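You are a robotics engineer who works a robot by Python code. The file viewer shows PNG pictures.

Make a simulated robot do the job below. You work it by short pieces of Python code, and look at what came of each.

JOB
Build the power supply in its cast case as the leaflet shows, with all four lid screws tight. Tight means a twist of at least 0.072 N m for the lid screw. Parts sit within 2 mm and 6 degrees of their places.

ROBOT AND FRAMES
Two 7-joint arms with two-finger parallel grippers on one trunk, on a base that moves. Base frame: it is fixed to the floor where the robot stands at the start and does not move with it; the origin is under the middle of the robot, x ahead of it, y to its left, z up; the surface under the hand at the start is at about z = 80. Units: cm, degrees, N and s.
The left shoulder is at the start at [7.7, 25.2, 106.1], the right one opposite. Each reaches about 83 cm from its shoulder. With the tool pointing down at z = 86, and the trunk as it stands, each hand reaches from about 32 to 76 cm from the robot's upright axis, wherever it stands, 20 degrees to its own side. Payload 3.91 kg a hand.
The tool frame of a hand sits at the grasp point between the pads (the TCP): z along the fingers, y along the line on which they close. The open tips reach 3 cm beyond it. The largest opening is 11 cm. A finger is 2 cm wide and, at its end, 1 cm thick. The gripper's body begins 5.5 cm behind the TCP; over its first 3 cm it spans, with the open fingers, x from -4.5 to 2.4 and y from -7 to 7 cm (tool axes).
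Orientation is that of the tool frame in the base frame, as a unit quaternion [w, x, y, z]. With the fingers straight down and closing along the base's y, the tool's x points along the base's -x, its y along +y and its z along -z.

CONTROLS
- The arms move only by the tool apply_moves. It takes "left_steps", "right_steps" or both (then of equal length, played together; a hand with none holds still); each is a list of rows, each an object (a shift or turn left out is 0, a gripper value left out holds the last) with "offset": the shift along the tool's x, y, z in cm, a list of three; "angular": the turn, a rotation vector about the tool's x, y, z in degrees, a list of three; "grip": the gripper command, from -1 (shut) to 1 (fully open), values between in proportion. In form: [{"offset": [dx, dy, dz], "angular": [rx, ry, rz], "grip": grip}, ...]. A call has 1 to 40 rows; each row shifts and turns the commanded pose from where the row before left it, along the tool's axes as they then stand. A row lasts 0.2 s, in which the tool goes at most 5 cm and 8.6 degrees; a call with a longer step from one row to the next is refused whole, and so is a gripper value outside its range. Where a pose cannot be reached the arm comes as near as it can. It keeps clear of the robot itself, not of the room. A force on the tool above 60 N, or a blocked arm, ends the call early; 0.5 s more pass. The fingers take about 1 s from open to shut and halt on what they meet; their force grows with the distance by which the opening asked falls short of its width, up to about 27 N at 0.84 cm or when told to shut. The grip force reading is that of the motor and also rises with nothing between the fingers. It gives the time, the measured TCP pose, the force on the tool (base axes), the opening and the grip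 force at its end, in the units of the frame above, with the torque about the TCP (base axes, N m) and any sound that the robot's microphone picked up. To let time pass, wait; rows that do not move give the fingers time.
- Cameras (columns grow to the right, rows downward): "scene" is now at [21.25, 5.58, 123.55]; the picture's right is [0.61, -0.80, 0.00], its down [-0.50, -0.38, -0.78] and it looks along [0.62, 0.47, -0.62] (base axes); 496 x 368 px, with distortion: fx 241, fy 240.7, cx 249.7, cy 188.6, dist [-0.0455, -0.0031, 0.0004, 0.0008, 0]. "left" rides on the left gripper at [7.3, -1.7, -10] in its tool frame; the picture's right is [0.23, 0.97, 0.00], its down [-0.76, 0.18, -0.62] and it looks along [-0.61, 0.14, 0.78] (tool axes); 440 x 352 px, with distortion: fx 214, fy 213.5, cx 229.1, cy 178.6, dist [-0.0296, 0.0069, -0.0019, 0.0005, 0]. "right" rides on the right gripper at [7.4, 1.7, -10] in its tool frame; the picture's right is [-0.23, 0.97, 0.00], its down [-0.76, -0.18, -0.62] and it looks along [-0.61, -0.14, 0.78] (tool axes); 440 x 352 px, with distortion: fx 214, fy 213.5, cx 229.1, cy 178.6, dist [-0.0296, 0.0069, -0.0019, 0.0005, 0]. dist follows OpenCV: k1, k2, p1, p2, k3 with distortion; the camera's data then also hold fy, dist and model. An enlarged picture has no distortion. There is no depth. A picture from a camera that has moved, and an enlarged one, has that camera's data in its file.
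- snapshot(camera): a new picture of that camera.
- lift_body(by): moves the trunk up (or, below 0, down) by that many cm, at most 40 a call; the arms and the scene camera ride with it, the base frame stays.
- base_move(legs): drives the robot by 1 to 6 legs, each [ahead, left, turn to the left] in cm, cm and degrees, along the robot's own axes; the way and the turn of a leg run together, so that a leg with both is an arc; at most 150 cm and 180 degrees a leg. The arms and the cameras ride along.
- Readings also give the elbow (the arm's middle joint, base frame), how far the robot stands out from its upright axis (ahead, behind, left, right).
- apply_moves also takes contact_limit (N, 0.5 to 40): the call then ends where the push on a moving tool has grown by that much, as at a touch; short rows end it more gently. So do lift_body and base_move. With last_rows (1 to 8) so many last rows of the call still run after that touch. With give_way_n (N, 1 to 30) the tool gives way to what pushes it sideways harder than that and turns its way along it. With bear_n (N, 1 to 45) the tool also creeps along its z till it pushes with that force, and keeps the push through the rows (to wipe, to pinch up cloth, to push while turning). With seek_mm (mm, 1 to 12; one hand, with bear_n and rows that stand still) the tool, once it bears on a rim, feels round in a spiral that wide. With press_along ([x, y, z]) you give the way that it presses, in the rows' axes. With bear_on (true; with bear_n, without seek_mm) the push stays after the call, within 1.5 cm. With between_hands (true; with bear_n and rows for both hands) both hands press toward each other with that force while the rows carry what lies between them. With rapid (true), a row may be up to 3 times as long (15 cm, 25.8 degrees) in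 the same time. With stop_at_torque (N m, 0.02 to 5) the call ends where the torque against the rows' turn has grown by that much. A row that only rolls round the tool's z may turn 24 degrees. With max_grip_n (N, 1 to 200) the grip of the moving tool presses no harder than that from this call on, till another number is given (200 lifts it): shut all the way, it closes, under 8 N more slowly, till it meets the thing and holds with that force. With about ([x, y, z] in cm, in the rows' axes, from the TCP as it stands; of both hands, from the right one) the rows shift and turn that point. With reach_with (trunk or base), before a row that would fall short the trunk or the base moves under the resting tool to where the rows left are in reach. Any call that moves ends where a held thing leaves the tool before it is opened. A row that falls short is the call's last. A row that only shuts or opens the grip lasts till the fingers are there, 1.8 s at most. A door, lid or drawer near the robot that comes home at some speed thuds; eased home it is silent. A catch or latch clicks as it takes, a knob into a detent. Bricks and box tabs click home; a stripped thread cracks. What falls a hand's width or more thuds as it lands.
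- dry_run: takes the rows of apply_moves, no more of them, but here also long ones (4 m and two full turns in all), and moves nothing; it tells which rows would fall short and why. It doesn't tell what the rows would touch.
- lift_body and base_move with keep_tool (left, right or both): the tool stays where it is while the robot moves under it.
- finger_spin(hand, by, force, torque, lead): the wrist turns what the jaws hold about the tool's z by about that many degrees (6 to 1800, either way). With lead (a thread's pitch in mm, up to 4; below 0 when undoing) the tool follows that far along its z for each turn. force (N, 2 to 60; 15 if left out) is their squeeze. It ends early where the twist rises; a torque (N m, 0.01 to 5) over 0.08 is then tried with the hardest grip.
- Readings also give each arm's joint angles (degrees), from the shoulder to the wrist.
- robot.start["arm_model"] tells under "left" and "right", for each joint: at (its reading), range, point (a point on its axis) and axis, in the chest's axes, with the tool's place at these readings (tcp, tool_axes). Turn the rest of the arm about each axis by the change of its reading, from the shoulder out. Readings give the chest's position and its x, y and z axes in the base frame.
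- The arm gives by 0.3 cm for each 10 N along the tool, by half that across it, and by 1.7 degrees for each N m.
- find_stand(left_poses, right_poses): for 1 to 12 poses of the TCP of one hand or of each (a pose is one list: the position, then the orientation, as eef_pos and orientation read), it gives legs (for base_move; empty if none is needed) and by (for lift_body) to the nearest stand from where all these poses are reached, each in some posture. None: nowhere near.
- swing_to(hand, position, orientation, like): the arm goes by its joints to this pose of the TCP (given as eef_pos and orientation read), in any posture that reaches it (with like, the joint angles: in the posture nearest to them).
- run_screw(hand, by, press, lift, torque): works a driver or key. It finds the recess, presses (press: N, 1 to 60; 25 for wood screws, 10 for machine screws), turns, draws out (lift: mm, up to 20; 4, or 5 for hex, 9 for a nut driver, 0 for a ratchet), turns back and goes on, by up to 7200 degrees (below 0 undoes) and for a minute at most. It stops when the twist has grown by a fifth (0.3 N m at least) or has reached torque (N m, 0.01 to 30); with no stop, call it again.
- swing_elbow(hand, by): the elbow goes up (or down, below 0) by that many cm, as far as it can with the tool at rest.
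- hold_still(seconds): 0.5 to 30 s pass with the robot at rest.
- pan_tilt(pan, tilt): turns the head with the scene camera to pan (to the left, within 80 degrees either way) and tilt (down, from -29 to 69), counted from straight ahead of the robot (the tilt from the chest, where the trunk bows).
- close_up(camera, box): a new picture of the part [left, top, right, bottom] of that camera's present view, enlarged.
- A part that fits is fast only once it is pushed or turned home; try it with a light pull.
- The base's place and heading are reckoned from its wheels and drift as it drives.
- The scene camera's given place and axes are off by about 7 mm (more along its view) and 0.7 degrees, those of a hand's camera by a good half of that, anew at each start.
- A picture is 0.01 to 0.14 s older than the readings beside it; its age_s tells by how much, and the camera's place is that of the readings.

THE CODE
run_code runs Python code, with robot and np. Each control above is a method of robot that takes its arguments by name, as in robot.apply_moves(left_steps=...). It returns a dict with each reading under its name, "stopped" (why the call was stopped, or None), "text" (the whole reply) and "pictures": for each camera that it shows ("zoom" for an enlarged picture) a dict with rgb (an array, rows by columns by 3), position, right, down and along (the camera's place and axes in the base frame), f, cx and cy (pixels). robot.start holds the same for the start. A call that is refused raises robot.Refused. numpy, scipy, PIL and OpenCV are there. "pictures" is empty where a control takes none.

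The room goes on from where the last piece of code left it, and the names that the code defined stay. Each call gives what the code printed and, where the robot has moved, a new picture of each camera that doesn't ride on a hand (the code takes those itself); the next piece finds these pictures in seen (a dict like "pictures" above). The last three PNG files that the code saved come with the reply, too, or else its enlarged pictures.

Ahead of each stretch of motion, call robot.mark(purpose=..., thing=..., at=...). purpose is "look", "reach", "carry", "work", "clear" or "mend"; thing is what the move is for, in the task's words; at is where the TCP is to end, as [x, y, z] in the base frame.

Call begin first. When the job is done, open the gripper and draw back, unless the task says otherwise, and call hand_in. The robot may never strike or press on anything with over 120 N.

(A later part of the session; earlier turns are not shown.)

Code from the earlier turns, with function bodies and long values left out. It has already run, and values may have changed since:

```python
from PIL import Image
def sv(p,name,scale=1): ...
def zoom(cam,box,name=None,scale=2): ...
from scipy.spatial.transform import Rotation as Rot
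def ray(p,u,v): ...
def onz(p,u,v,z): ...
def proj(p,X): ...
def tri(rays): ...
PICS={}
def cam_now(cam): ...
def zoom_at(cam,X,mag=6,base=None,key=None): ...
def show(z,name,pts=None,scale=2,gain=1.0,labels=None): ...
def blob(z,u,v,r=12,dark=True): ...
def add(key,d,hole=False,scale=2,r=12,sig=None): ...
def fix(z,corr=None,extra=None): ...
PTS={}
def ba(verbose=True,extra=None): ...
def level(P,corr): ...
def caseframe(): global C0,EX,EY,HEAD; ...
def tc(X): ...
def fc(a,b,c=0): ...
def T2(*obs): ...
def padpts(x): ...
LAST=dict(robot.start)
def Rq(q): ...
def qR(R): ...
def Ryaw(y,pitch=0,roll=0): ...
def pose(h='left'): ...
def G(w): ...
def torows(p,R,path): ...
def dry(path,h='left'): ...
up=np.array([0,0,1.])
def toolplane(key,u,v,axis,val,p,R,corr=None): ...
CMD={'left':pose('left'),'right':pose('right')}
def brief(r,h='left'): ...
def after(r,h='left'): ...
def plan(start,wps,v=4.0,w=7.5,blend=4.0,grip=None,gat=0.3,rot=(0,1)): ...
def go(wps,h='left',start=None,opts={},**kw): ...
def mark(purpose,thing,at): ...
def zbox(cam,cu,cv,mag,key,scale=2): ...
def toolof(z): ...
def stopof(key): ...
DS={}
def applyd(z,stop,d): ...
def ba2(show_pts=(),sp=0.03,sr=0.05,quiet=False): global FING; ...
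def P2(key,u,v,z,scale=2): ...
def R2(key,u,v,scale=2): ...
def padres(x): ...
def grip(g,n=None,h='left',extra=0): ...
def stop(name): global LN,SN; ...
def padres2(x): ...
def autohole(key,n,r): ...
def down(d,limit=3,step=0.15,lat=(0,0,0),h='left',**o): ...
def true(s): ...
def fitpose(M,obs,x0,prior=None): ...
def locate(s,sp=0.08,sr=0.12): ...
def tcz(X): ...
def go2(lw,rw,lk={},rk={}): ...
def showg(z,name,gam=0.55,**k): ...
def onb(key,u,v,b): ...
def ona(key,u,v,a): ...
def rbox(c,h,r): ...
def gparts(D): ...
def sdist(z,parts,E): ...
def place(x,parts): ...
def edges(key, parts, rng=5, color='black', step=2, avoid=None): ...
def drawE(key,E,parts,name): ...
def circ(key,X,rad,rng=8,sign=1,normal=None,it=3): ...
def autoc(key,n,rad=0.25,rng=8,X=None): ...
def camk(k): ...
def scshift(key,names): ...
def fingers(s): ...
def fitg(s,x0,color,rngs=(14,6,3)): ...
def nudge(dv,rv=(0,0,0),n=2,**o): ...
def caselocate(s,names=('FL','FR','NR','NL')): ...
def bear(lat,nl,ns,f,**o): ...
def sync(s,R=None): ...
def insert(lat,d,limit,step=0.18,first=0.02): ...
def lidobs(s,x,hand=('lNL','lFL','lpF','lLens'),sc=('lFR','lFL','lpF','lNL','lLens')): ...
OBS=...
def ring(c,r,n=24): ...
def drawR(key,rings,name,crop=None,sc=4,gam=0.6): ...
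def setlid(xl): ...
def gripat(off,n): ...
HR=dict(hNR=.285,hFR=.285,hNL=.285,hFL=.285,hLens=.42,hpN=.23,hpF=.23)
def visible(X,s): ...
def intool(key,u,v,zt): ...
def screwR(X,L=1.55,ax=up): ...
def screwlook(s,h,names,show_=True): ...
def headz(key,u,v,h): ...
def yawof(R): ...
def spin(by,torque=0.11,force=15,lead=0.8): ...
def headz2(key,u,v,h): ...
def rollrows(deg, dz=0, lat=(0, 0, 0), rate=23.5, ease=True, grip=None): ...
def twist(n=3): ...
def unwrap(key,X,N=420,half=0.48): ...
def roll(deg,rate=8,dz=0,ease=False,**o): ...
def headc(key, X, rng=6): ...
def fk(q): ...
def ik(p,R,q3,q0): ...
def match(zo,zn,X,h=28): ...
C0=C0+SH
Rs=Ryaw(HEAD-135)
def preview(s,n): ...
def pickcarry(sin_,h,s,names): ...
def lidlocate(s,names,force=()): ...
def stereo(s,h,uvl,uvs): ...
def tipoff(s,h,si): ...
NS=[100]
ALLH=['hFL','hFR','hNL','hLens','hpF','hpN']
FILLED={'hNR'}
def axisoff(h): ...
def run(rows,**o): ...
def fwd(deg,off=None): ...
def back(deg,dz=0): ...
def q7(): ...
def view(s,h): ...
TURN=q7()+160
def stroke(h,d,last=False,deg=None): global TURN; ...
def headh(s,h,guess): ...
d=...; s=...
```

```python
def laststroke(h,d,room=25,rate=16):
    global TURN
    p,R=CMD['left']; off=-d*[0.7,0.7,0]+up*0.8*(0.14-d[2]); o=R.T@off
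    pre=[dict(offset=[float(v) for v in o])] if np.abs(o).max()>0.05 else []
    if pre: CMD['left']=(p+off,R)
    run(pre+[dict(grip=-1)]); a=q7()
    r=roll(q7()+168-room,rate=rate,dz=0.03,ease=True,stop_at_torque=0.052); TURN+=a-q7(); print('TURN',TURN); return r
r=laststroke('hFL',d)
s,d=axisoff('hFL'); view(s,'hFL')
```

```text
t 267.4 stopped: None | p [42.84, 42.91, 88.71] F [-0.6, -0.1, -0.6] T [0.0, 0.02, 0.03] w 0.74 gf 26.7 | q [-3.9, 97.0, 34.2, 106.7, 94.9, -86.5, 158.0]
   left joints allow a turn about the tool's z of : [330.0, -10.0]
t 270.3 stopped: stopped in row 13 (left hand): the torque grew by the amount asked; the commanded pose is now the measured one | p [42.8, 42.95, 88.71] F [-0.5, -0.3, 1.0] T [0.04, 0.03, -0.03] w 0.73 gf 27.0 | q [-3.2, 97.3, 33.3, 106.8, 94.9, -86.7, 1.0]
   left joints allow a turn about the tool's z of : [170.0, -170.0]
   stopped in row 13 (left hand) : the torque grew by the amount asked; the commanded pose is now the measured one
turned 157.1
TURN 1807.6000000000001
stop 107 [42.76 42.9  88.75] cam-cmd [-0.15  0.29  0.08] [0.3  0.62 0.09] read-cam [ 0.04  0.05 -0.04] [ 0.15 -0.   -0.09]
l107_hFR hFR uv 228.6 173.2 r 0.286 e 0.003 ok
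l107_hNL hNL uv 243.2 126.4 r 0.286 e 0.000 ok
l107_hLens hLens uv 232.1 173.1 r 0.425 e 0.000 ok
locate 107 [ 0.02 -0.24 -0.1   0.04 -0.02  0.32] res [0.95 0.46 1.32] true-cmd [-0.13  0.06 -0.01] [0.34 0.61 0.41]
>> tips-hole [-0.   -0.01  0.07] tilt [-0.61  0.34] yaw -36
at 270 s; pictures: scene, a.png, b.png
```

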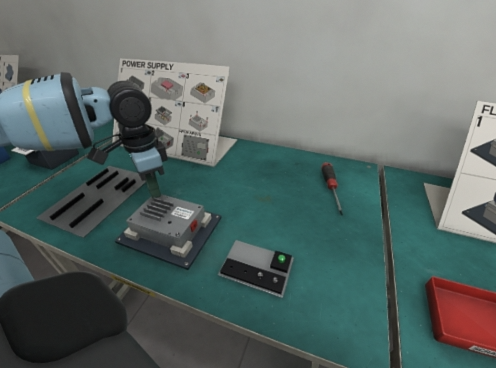

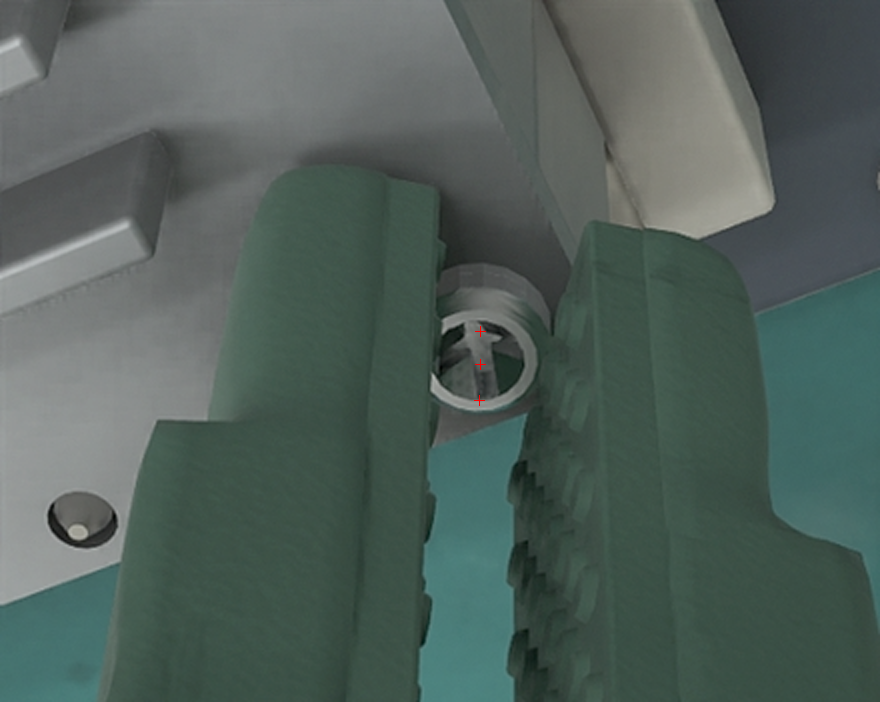

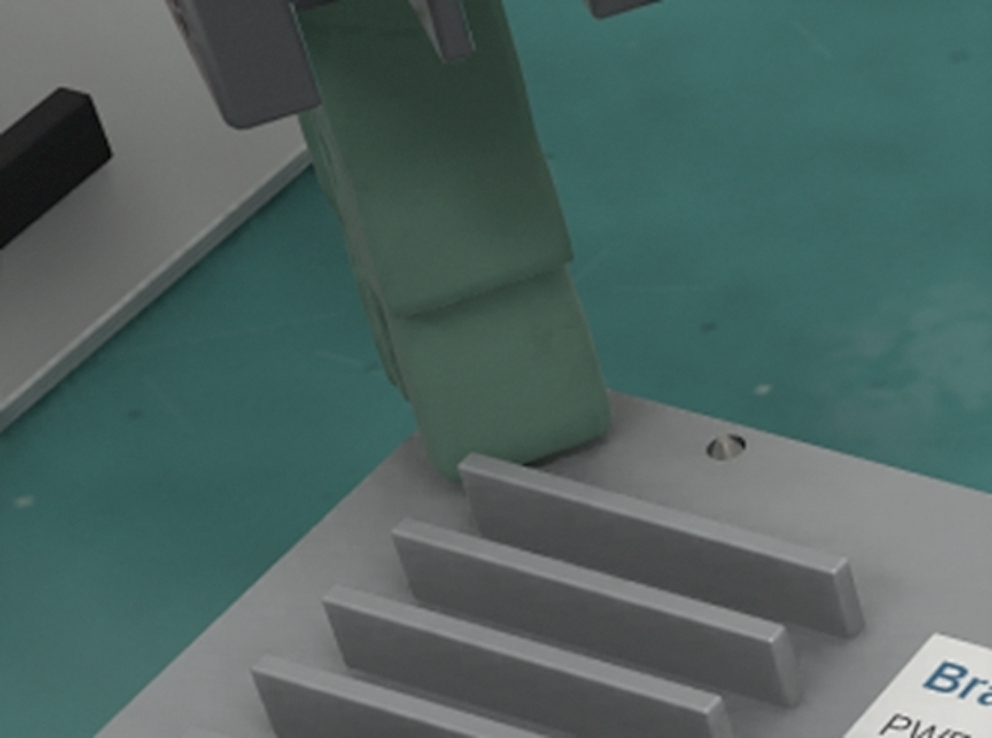

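```python
def presstwist(h,d,torque=0.11,force=38,n=22):
    p,R=CMD['left']; off=R.T@(-d*[1,1,0]+up*(0.6-d[2]))
    Rn=Ryaw(yawof(R)); ang=np.degrees(Rot.from_matrix(R.T@Rn).as_rotvec())*[0.8,0.8,0]
    run([dict(grip=G(1.3)),dict(offset=[float(v) for v in off],angular=[float(v) for v in ang]),dict(grip=-1)]); CMD['left']=(p+R@off,Rn)
    assert LAST['left_width']<0.2
    y0=yawof(pose()[1])
    r=robot.apply_moves(left_steps=[dict(offset=[0,0,0])]*5+[dict(angular=[0,0,3.0])]*n,bear_n=force,stop_at_torque=torque); after(r); print('>> turned %.1f'%((y0-yawof(pose()[1])+20)%360-20))
    CMD['left']=pose(); return r
def liftoff(dz=0.9):
    p,R=CMD['left']; run([dict(offset=[0,0,-dz*0.4]),dict(offset=[0,0,-dz*0.6],grip=G(1.7))]); CMD['left']=(p+up*dz,R)
s0=s
r=presstwist('hFL',d)
liftoff()
s,d=axisoff('hFL'); X0=PTS['hFL']+up*.39
Image.fromarray(np.concatenate([unwrap(k,headc(k,X0)) for k in('l%s_s'%s0,'l%s_s'%s)],1)).save('c.png'); view(s,'hFL')
```

```text
t 271.6 stopped: None | p [42.87, 43.11, 89.19] F [-0.3, 0.3, -0.4] T [0.01, 0.03, -0.01] w 0.0 gf 20.7 | q [-2.6, 96.9, 33.7, 106.6, 95.3, -87.2, 0.8]
   left joints allow a turn about the tool's z of : [170.0, -170.0]
t 273.6 stopped: stopped in row 8 (left hand): the torque grew by the amount asked; the commanded pose is now the measured one | p [43.14, 42.96, 88.92] F [1.6, 1.3, 4.8] T [0.01, -0.02, -0.02] w 0.0 gf 21.4 | q [-2.4, 97.0, 33.0, 106.9, 94.4, -86.3, -1.3]
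   left joints allow a turn about the tool's z of : [170.0, -170.0]
   stopped in row 8 (left hand) : the torque grew by the amount asked; the commanded pose is now the measured one
>> turned 2.2
t 274.6 stopped: None | p [43.11, 42.96, 89.78] F [0.0, -0.2, 0.7] T [0.0, 0.01, 0.01] w 1.69 gf 0.0 | q [-1.6, 97.4, 33.3, 106.4, 95.4, -87.5, -1.6]
   left joints allow a turn about the tool's z of : [170.0, -170.0]
stop 108 [43.11 43.2  89.73] cam-cmd [-0.03  0.24 -0.09] [-0.3   0.39  0.08] read-cam [ 0.   -0.24  0.05] [-0.12 -0.19 -0.19]
l108_hFR hFR uv 240.4 172.6 r 0.285 e 0.001 ok
l108_hNL hNL uv 258.8 108.3 r 0.285 e 0.000 ok
l108_hLens hLens uv 247.1 175.3 r 0.422 e 0.000 ok
l108_hNR head 73.2 174.4
locate 108 [-0.08 -0.4  -0.03  0.07 -0.14  0.3 ] res [1.18 0.3  1.27 3.86] true-cmd [-0.12 -0.16 -0.11] [-0.23  0.25  0.38]
>> tips-hole [0.3  0.04 1.13] tilt [0.2  0.27] yaw -38
at 275 s; pictures: scene, c.png, a.png, b.png
```

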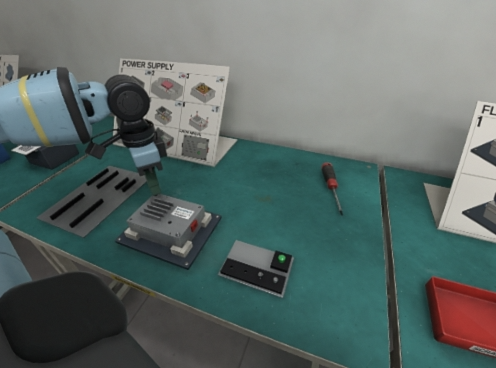

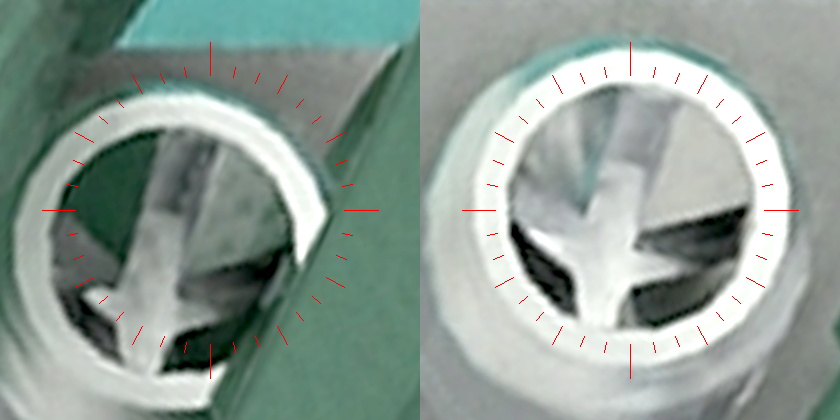

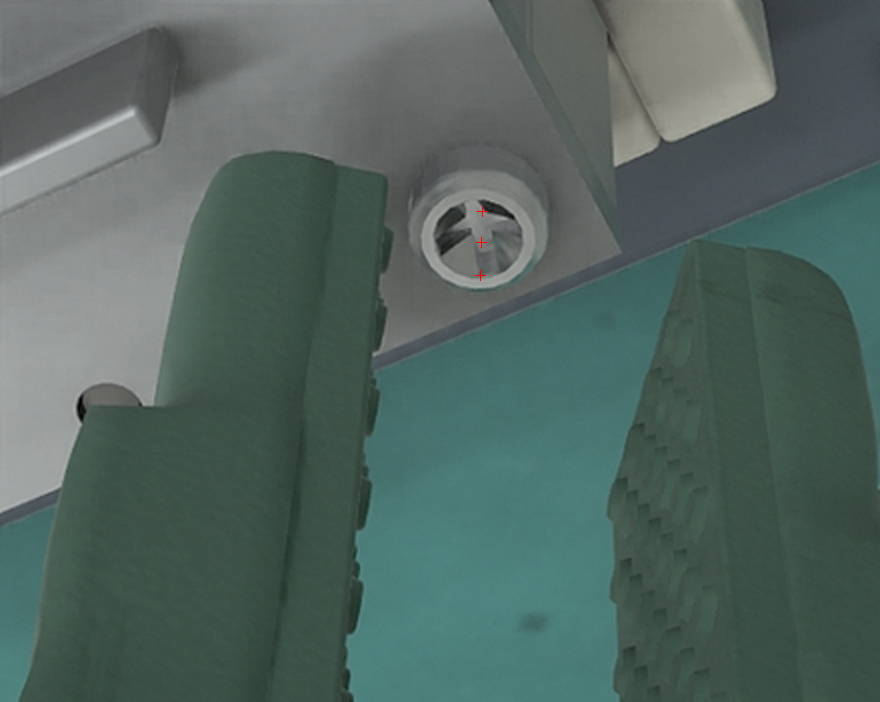

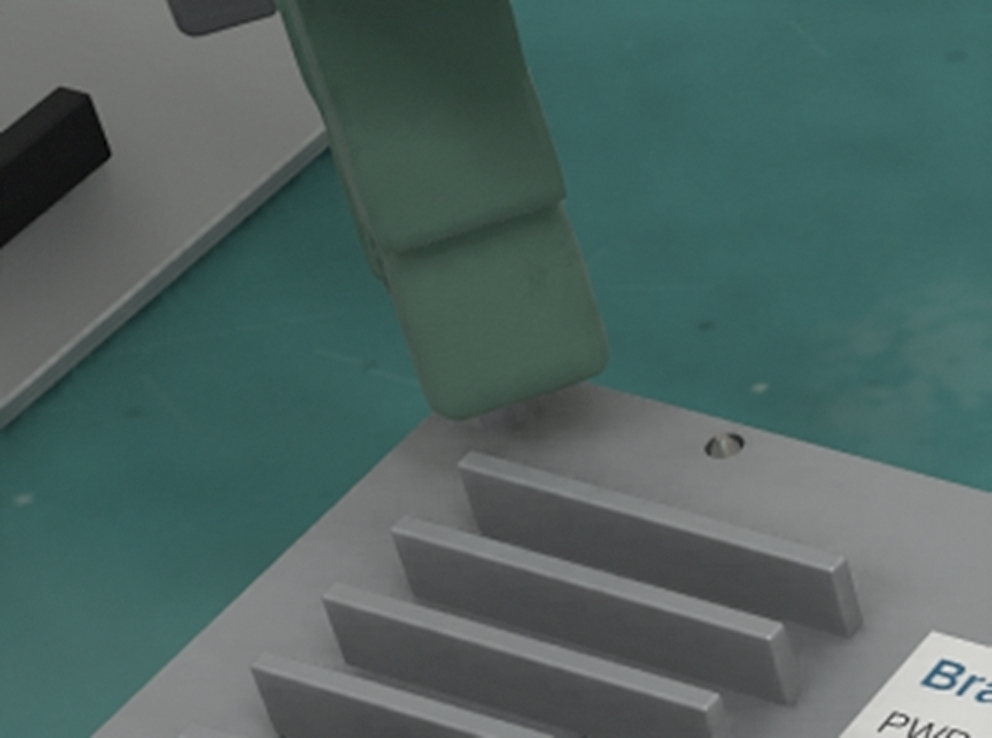

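```python
def presstwist2(h,d,deg=21,torque=0.22,force=36,opened=False,bias=-0.15):
    p,R=CMD['left']; off=R.T@(-d*[1,1,0]+bias*EX+up*(0.6-d[2]))
    Rn=Ryaw(yawof(R)); ang=np.degrees(Rot.from_matrix(R.T@Rn).as_rotvec())*[0.8,0.8,0]
    mv=dict(offset=[float(v) for v in off],angular=[float(v) for v in ang])
    run([dict(grip=-1),mv] if opened else [dict(grip=G(1.3)),mv,dict(grip=-1)]); CMD['left']=(p+R@off,Rn)
    assert LAST['left_width']<0.2
    y0=yawof(pose()[1])
    r=robot.apply_moves(left_steps=[dict(offset=[0,0,0])]*4+[dict(angular=[0,0,3.0])]*int(deg/3),bear_n=force,stop_at_torque=torque); after(r); print('>> turned %.1f'%((y0-yawof(pose()[1])+20)%360-20))
    CMD['left']=pose(); return r
s1=s
r=presstwist2('hFL',d,opened=True)
print(r['text'])
```

```text
t 275.7 stopped: None | p [42.56, 42.75, 89.12] F [0.8, -0.9, -0.1] T [-0.02, 0.0, -0.02] w 0.01 gf 21.4 | q [-1.5, 96.2, 33.0, 107.6, 94.5, -87.5, -1.1]
   left joints allow a turn about the tool's z of : [170.0, -170.0]
t 279.1 stopped: None | p [42.47, 42.75, 88.93] F [-3.9, 3.1, 35.4] T [0.15, 0.08, 0.09] w 0.01 gf 20.7 | q [-1.4, 96.5, 32.1, 107.7, 93.6, -86.3, -21.7]
   left joints allow a turn about the tool's z of : [150.0, -190.0]
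>> turned 20.9
t: 279.1
left_eef_pos: [42.47, 42.75, 88.93]
left_orientation: [0.005, 0.367, 0.93, 0.009]
left_ft_force: [-3.9, 3.1, 35.4]
left_torque: [0.15, 0.08, 0.09]
left_width: 0.01
left_finger_force: 20.7
left_joint angles: [-1.4, 96.5, 32.1, 107.7, 93.6, -86.3, -21.7]
left_elbow: [12.91, 50.97, 109.27]
right_eef_pos: [35.52, -29.08, 108.46]
right_orientation: [0.001, 0.001, 1.0, 0.001]
right_ft_force: [0.0, 0.3, 0.5]
right_torque: [0.01, 0.0, 0.01]
right_width: 11.0
right_finger_force: 0.0
right_joint angles: [146.9, 52.1, -75.7, 124.2, -57.1, 107.8, -100.6]
right_elbow: [27.88, -56.66, 116.41]
left joints allow a turn about the tool's z of: [150.0, -190.0]
trunk travel left (down, up): [-32.6, 18.9]
robot x, y, heading: [0.12, -7.03, -0.1]
stands out: [48.0, 31.3, 64.5, 56.8]
chest position: [5.73, -7.22, 107.43]
chest axes: [[0.8471, -0.0013, -0.5314], [0.0026, 1.0, 0.0016], [0.5314, -0.0028, 0.8471]]
head pan, tilt: [37.2, 38.7]
at 279 s; pictures: scene
```

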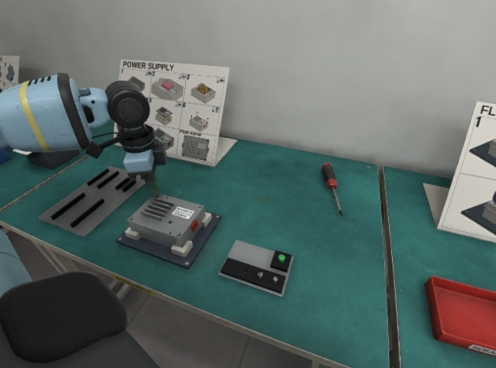

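```python
def liftoff(dz=1.6):
    p,R=CMD['left']; run([dict(offset=[0,0,-dz*0.4]),dict(offset=[0,0,-dz*0.45]),dict(offset=[0,0,-dz*0.15],grip=G(1.7))]); CMD['left']=pose()
liftoff()
s,d=axisoff('hFL')
Image.fromarray(np.concatenate([unwrap(k,headc(k,X0)) for k in('l%s_s'%s1,'l%s_s'%s)],1)).save('c.png'); view(s,'hFL')
```

```text
t 280.2 stopped: None | p [42.44, 42.81, 88.71] F [-0.3, -0.7, 0.0] T [-0.02, -0.02, -0.01] w 1.71 gf 0.0 | q [-1.1, 96.4, 31.7, 107.6, 94.3, -86.8, -22.1]
   left joints allow a turn about the tool's z of : [150.0, -190.0]
stop 109 [42.56 42.89 88.79] cam-cmd [0.12 0.08 0.08] [-0.02  0.13  0.04] read-cam [-0.12 -0.08 -0.08] [ 0.02 -0.13 -0.04]
l109_hNL hNL uv 223.4 157.2 r 0.287 e 0.000 ok
l109_hLens hLens uv 218.7 167.6 r 0.426 e 0.000 ok
l109_hNR head 212.8 166.3
locate 109 [ 0.12 -0.21 -0.13  0.04 -0.01  0.32] res [0.1  0.36 0.9 ] true-cmd [ 0.24 -0.13 -0.05] [0.02 0.12 0.36]
>> tips-hole [-0.1   0.    0.08] tilt [0.01 0.34] yaw -60
at 280 s; pictures: scene, c.png, a.png, b.png
```

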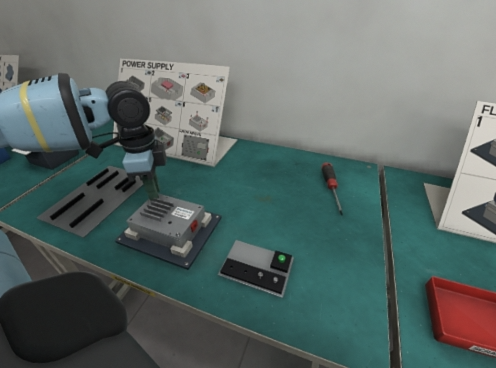

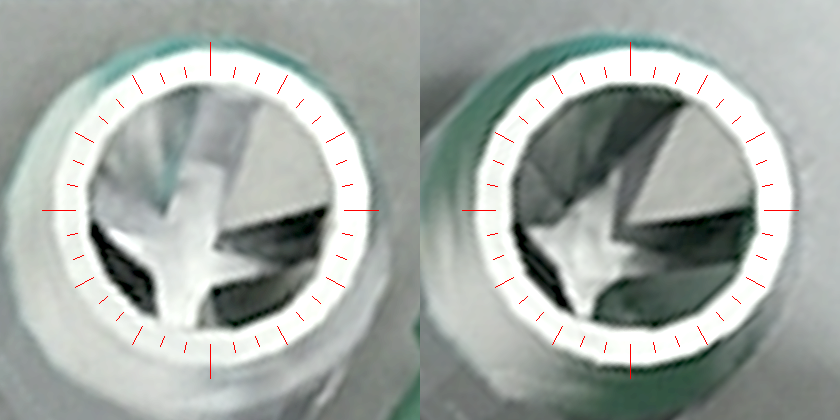

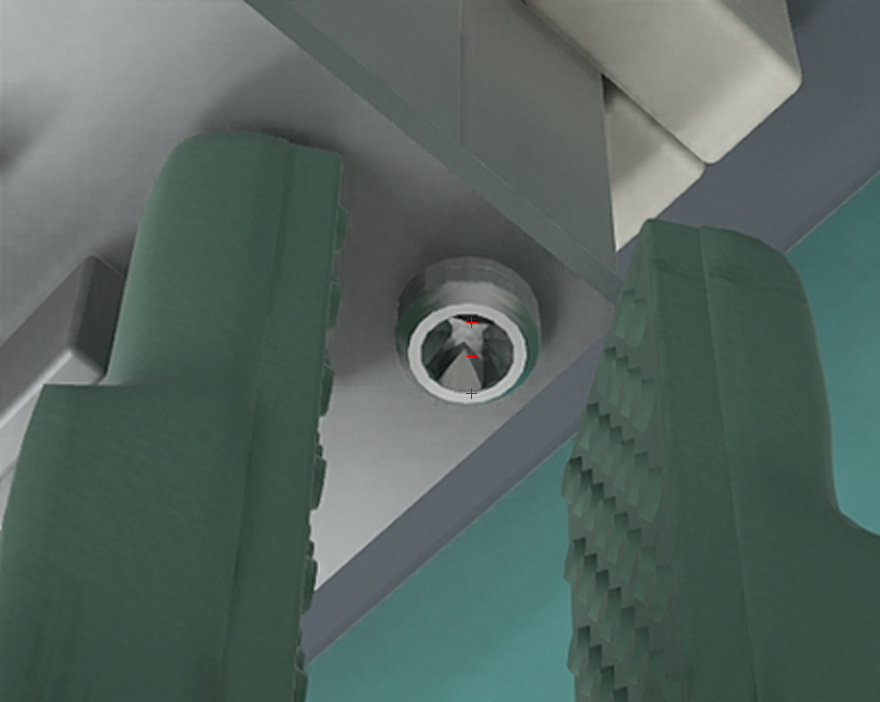

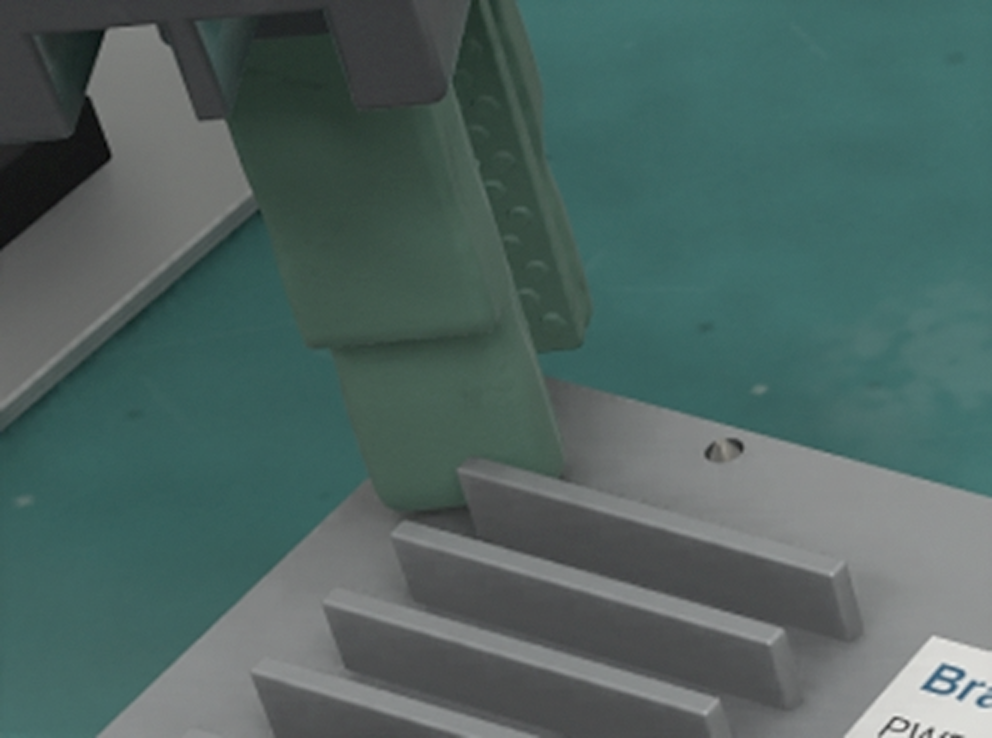

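```python
s2_=s
p,R=CMD['left']; gripat(R.T@(-d*[0.8,0.8,0]),200)
r=roll(40,rate=8)
s,d=axisoff('hFL'); view(s,'hFL')
Xc=headc('l%s_s'%s2_,X0)
Image.fromarray(np.concatenate([unwrap(k,Xc) for k in('l%s_s'%s2_,'l%s_s'%s)],1)).save('c.png')
```

```text
t 280.8 stopped: None | p [42.63, 42.94, 88.89] F [0.2, 0.7, 0.6] T [0.0, -0.01, 0.01] w 0.75 gf 27.4 | q [-1.3, 96.9, 31.7, 107.3, 94.6, -86.4, -22.2]
   left joints allow a turn about the tool's z of : [150.0, -190.0]
t 282.2 stopped: None | p [42.66, 42.91, 88.65] F [-0.1, -0.9, -0.4] T [-0.02, -0.01, 0.0] w 0.78 gf 26.8 | q [-0.6, 96.7, 31.0, 107.2, 94.7, -86.3, -62.6]
   left joints allow a turn about the tool's z of : [110.0, -230.0]
turned 40.2
stop 110 [42.57 42.97 88.82] cam-cmd [-0.19  0.28  0.16] [ 0.01 -0.17  0.13] read-cam [ 0.09 -0.06 -0.17] [ 0.    0.   -0.13]
l110_hNL hNL uv 198.2 151.1 r 0.285 e 0.000 ok
locate 110 [ 0.33 -0.26  0.01 -0.01 -0.    0.41] res [0.05] true-cmd [0.15 0.01 0.17] [ 0.   -0.17  0.54]
>> tips-hole [ 0.06 -0.06  0.25] tilt [0.17 0.  ] yaw -100
at 282 s; pictures: scene, a.png, b.png, c.png
```

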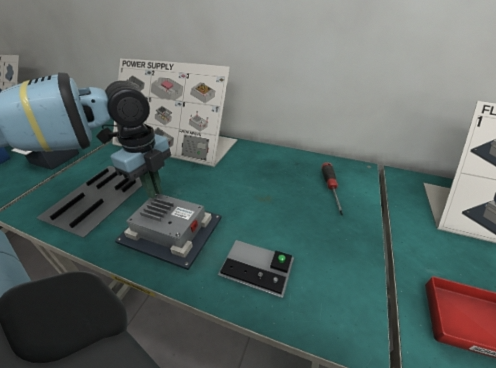

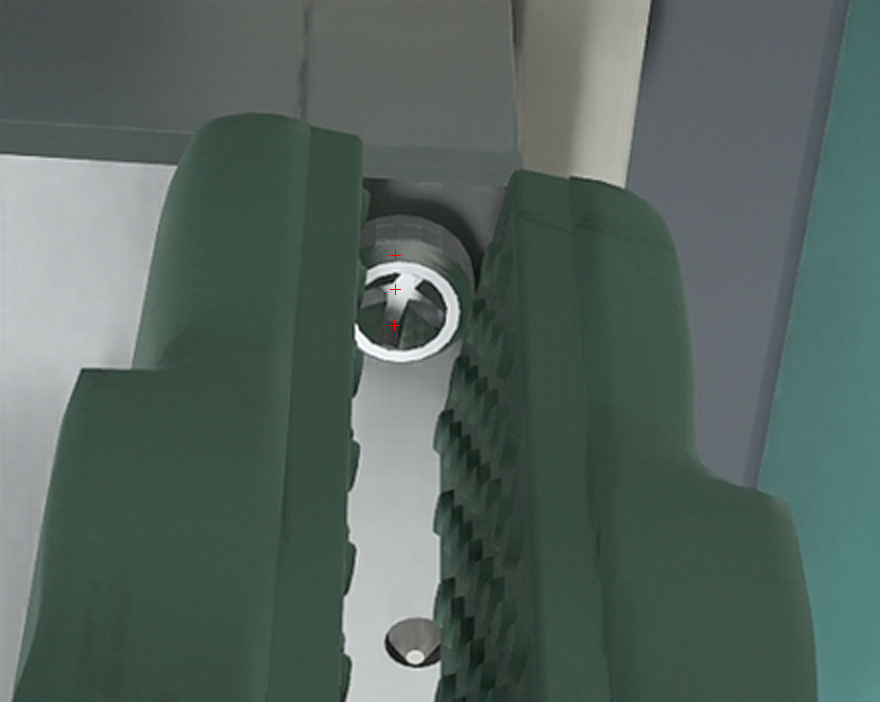

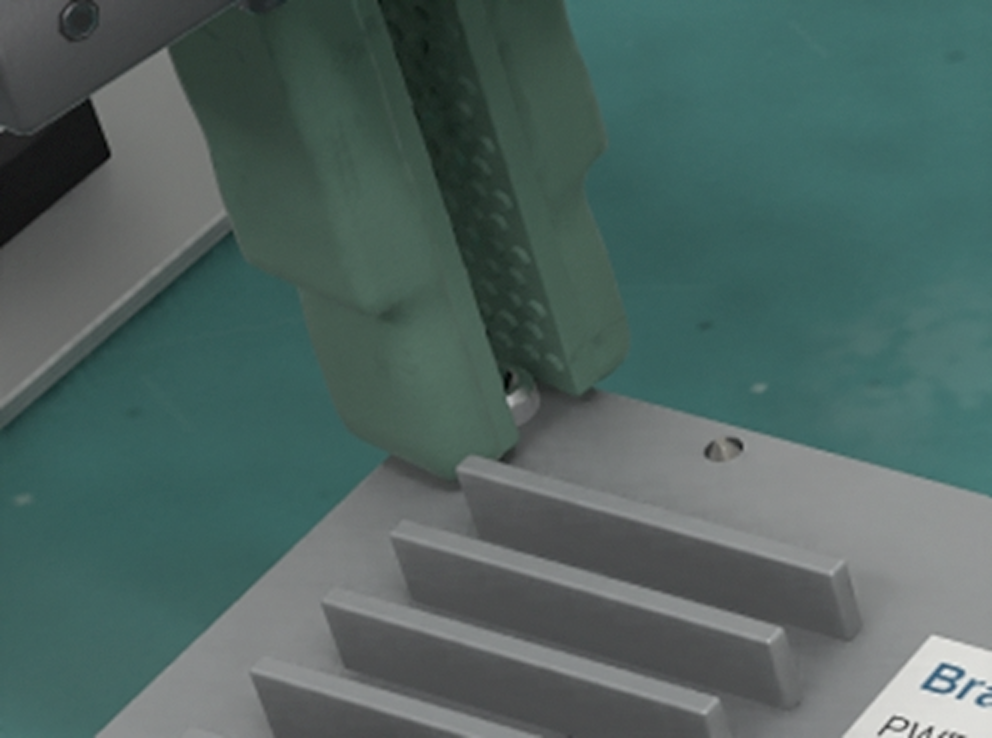

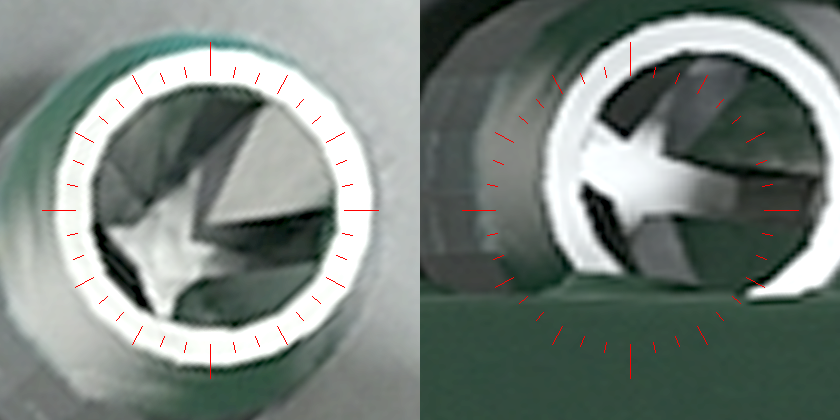

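```python
CMD['left']=(true(s)[0]-up*0.12,pose()[1]); p0=CMD['left'][0]
mark('clear','lid screw',p0+up*3)
grip(G(1.5))
ts=PTS['s3']+up*2.63-Rs@[-0.1,0,0]; pre=ts+up*1.2
mark('reach','lid screw',ts)
go([(p0+up*3.2,None),(pre+up*5.5,None),(pre,Rs)],blend=1.8,rot=(0.12,0.9),grip=G(1.9),gat=0.3)
preview('51','s3')
```

```text
t 282.7 stopped: None | p [42.66, 42.91, 88.66] F [-1.0, -0.2, -0.5] T [-0.03, 0.01, 0.02] w 1.48 gf 0.0 | q [-0.6, 96.7, 31.0, 107.2, 94.7, -86.3, -62.6]
   left_mean force : [0.04, 0.12, 0.14]
   right_mean force : [0.23, -0.22, -0.47]
   left joints allow a turn about the tool's z of : [110.0, -230.0]
t 285.6 stopped: None | p [42.78, 12.33, 85.72] F [0.2, 0.0, -1.0] T [0.04, -0.01, -0.03] w 1.87 gf 0.0 | q [-29.8, 138.4, 54.0, 123.9, 98.8, -65.4, -44.2]
   left joints allow a turn about the tool's z of : [120.0, -220.0]
12 rows; read-aim [-0.17  0.28  0.  ] [ 0.06 -0.1   0.03]
stop 51 [42.72 12.26 85.72] cam-cmd [-0.22  0.21 -0.  ] [ 0.09 -0.27  0.19] read-cam [0.06 0.07 0.  ] [-0.03  0.17 -0.17]
at 286 s; pictures: scene, a.png, b.png
```

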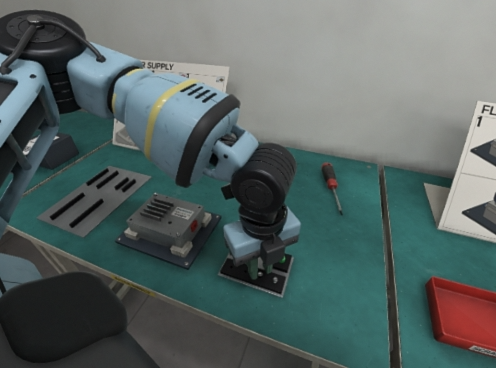

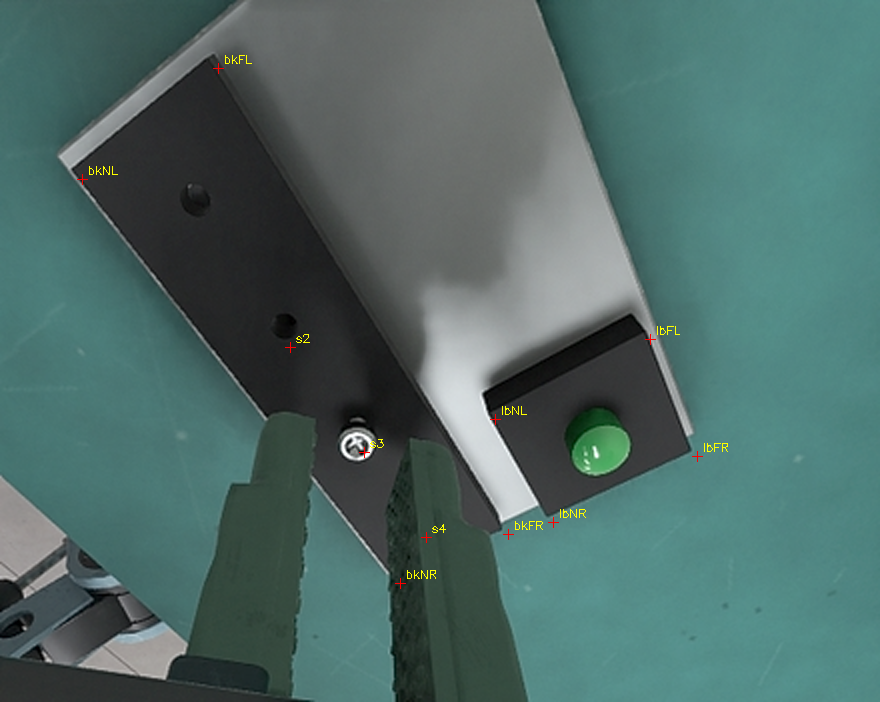

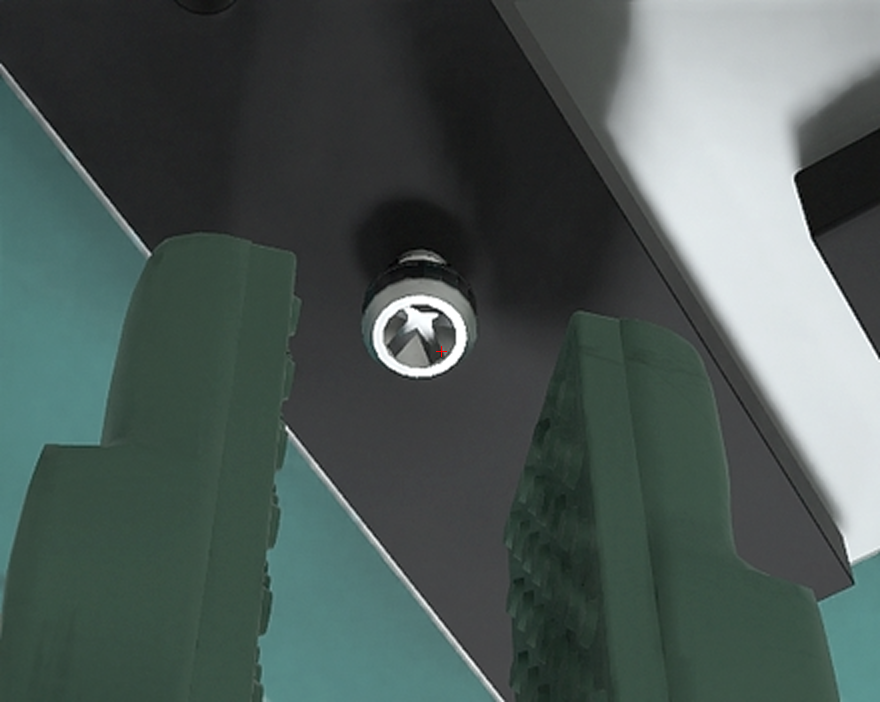

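```python
add('l51_s',dict(s3=(419.5,336),bkFR=(855,582)),sig=0.6)
add('l51_a',dict(bkFL=(207,57),bkNL=(72,171),lbNL=(489,413),lbFL=(644,333),lbFR=(691,450),lbNR=(547,517)),sig=0.6)
p,R=locate('51',sp=0.15); print('in tool',R.T@(PTS['s3']-p))
def descend(n,s):
    global ts
    CMD['left']=(p,pose()[1]); ts=PTS[n]+up*2.63-Rs@[-0.1,0,0]
    go([(ts,Rs)],v=0.8,rot=(0,0.7))
    P,Q=stop(s); DS[s]=np.zeros(6); k='l%s_s'%s; X=P+Q@[-0.1,0,2.63]; zoom_at('left',X,5,fix(LN),k); Xh=headc(k,X,9); si=Q.T@(Xh-P); print('in tool',si)
    showg(camk(k),'c.png',0.8,pts=[X,Xh]); return si
sin_=descend('s3','52'); assert np.abs(sin_-[-0.1,0,2.63]).max()<0.2
FILLED.add('hFL')
zt=pickcarry(sin_,'hFR','53',('hNL','hLens'))
sv(LN,'c.png',2)
```

```text
locate 51 [ 0.12 -0.17  0.02 -0.08 -0.03 -0.03] res [1.06 1.03 1.6  0.55 0.04 1.04 0.92 0.56] true-cmd [-0.1   0.04  0.02] [ 0.01 -0.3   0.16]
in tool [-0.1   0.09  3.85]
t 286.8 stopped: None | p [42.8, 12.16, 84.49] F [0.4, -0.1, 0.0] T [0.0, 0.02, -0.02] w 1.87 gf 0.2 | q [-31.1, 138.9, 53.0, 123.5, 97.1, -64.0, -43.7]
   left joints allow a turn about the tool's z of : [130.0, -220.0]
4 rows; read-aim [-0.15  0.11 -0.03] [ 0.06 -0.1   0.03]
stop 52 [42.82 12.28 84.48] cam-cmd [-0.12  0.23 -0.04] [ 0.03 -0.18  0.14] read-cam [-0.02 -0.12  0.01] [ 0.03  0.08 -0.12]
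in tool [-0.2   0.04  2.63]
t 287.5 stopped: None | p [42.82, 12.11, 84.43] F [-0.1, 0.4, 0.5] T [0.0, 0.02, 0.0] w 0.8 gf 26.9 | q [-31.2, 139.1, 53.1, 123.4, 97.2, -64.0, -43.7]
   left joints allow a turn about the tool's z of : [130.0, -210.0]
t 289.9 stopped: None | p [46.29, 31.47, 90.8] F [-1.3, 0.7, -0.8] T [0.02, 0.04, 0.01] w 0.8 gf 27.3 | q [-18.5, 112.6, 48.7, 111.9, 101.5, -81.2, -79.8]
   left joints allow a turn about the tool's z of : [90.0, -250.0]
10 rows; read-aim [-0.1   0.16 -0.03] [0.2  0.12 0.13]
stop 53 [46.28 31.43 90.9 ] cam-cmd [-0.11  0.12  0.08] [0.31 0.09 0.19] read-cam [ 0.01  0.04 -0.1 ] [-0.11  0.02 -0.06]
l53_hFR hFR uv 213.4 173.7 r 0.285 e 0.000 ok
l53_hNL hNL uv 125.9 164.6 r 0.286 e 0.000 ok
l53_hLens hLens uv 212.1 172.8 r 0.424 e 0.000 ok
locate 53 [ 0.07 -0.1  -0.09 -0.09 -0.04  0.3 ] res [0.61 0.35 1.09] true-cmd [-0.03  0.02 -0.02] [0.22 0.05 0.49]
at 290 s; pictures: scene, a.png, b.png, c.png
```

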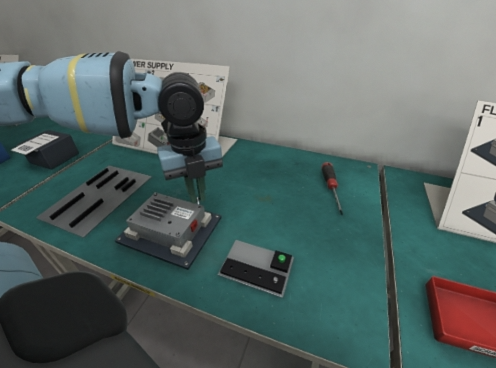

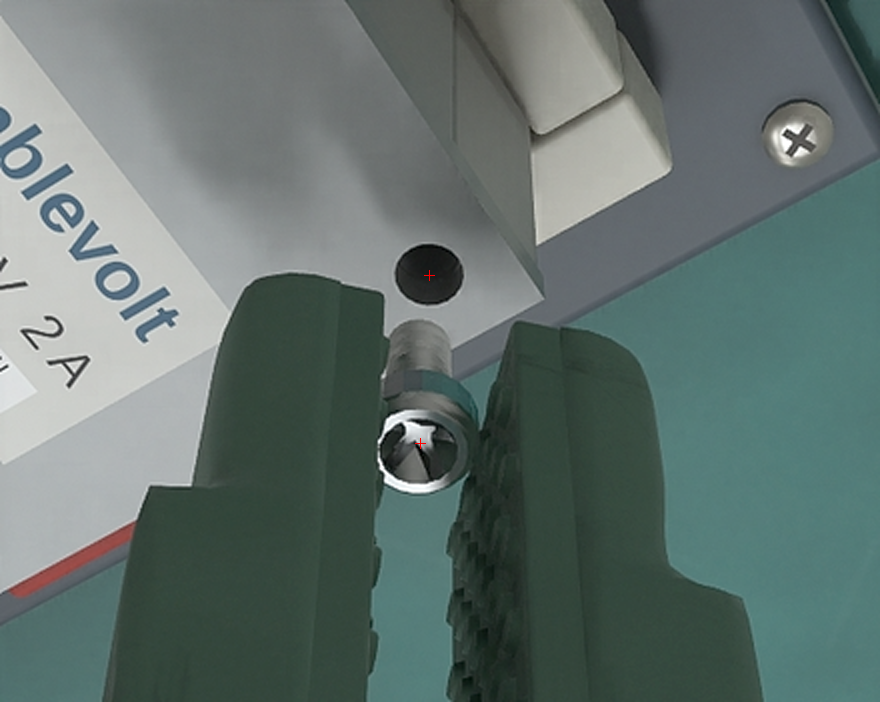

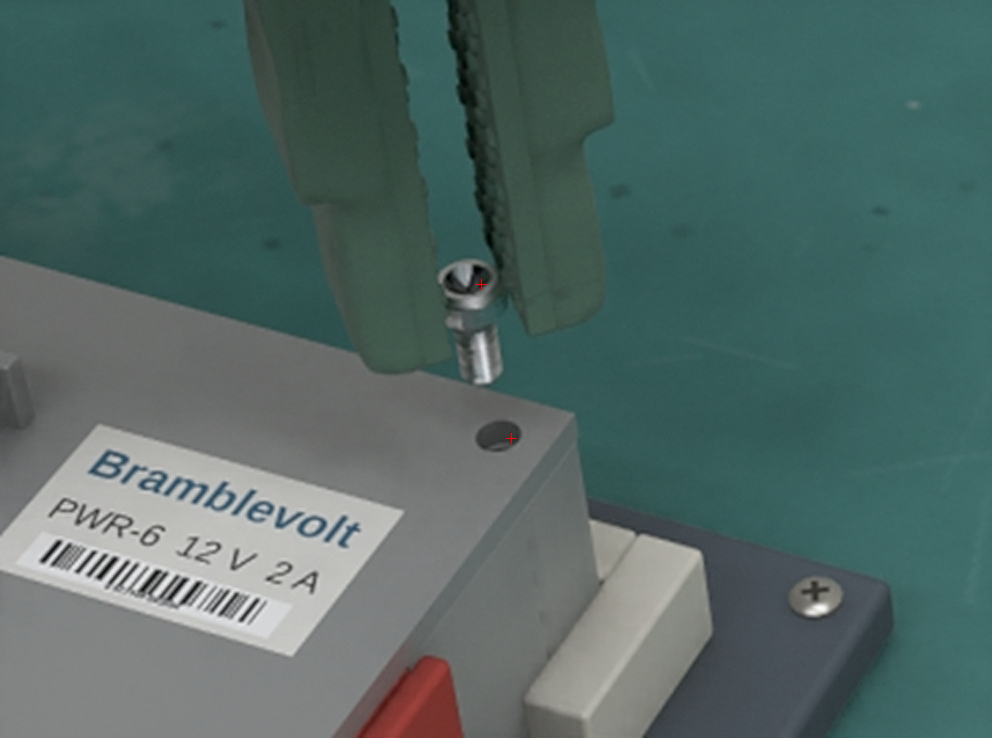

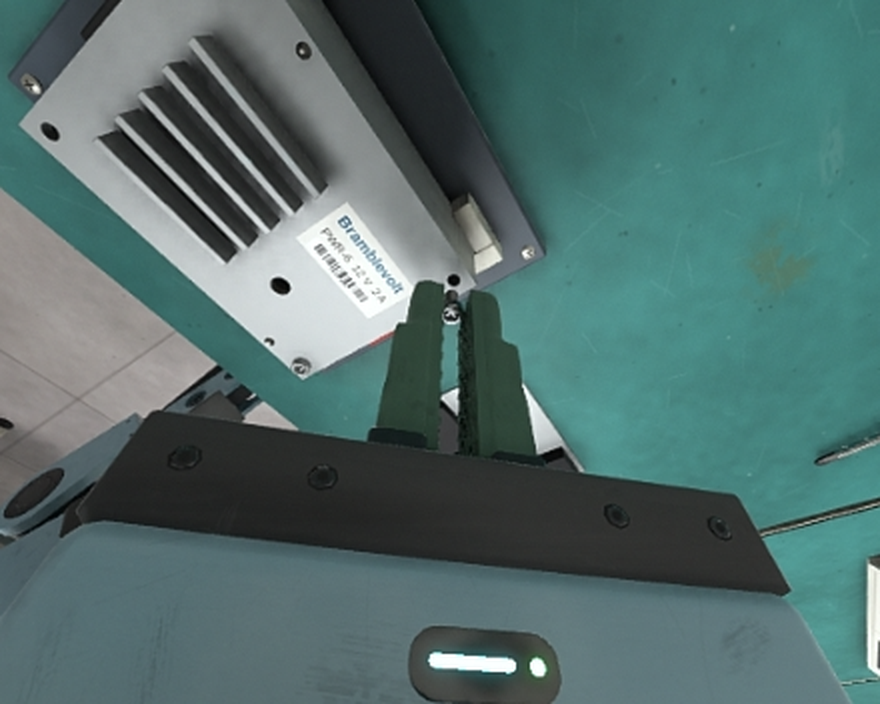

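```python
si=stereo('53','hFR',(418,451),(467,277)); d=tipoff('53','hFR',si); CMD['left']=true('53')
print(si,d)
import inspect
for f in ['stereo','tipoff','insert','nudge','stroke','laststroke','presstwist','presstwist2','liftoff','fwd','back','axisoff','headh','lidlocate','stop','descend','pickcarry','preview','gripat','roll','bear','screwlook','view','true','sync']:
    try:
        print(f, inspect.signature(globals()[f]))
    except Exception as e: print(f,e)
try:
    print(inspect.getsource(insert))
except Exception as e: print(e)
```

```text
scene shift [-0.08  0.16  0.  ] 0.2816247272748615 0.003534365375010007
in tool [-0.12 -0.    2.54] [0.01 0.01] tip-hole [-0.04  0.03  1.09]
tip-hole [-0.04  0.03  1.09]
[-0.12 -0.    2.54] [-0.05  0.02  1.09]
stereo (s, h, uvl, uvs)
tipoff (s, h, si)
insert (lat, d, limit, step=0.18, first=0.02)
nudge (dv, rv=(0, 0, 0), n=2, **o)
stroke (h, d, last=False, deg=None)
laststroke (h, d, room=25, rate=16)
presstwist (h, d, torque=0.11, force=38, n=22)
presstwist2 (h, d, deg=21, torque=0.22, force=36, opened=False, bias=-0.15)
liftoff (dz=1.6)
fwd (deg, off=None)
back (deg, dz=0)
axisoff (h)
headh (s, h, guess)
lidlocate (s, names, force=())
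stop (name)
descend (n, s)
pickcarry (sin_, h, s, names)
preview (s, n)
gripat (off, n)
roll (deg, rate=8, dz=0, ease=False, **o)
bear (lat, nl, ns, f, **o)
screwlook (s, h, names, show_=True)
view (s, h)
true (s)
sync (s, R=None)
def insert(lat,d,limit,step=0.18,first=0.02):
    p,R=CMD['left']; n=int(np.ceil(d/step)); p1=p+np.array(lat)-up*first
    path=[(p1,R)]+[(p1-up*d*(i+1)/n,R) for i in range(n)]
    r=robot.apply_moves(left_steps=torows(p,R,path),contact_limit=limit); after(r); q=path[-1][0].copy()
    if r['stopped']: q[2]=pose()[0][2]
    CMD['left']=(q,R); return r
at 290 s; pictures: none, as the robot has not moved
```

```python
insert(-d*[1,1,0],2.05,4,step=0.16,first=0.1)
print(CMD['left'][0])
s,d=axisoff('hFR'); headh(s,'hFR',0.8); view(s,'hFR')
```

```text
t 293.2 stopped: stopped in row 14 (left hand): the force on the tool changed by as much as was asked; the commanded pose now lies on the row's line, as far along as the tool got | p [46.22, 31.48, 88.96] F [-1.0, 0.3, 0.5] T [0.01, 0.01, 0.02] w 0.8 gf 26.9 | q [-20.2, 112.8, 47.5, 112.0, 100.1, -78.6, -79.5]
   left joints allow a turn about the tool's z of : [90.0, -250.0]
   stopped in row 14 (left hand) : the force on the tool changed by as much as was asked; the commanded pose now lies on the row's line, as far along as the tool got
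[46.4  31.31 88.96]
stop 111 [46.35 31.49 88.87] cam-cmd [-0.05  0.18 -0.09] [ 0.03  0.08 -0.21] read-cam [-0.13 -0.01  0.09] [-0.15 -0.07 -0.15]
l111_hLens hLens uv 215.3 164.1 r 0.420 e 0.000 ok
l111_hNR head 213.5 165.1
locate 111 [ 0.02 -0.14  0.02  0.    0.    0.57] res [0.08 0.38] true-cmd [-0.04  0.04 -0.07] [0.04 0.08 0.36]
>> tips-hole [-0.02  0.06  0.32] tilt [-0.14  0.25] yaw -134
>> head height 0.69 side 0.11
at 293 s; pictures: scene, a.png, b.png
```

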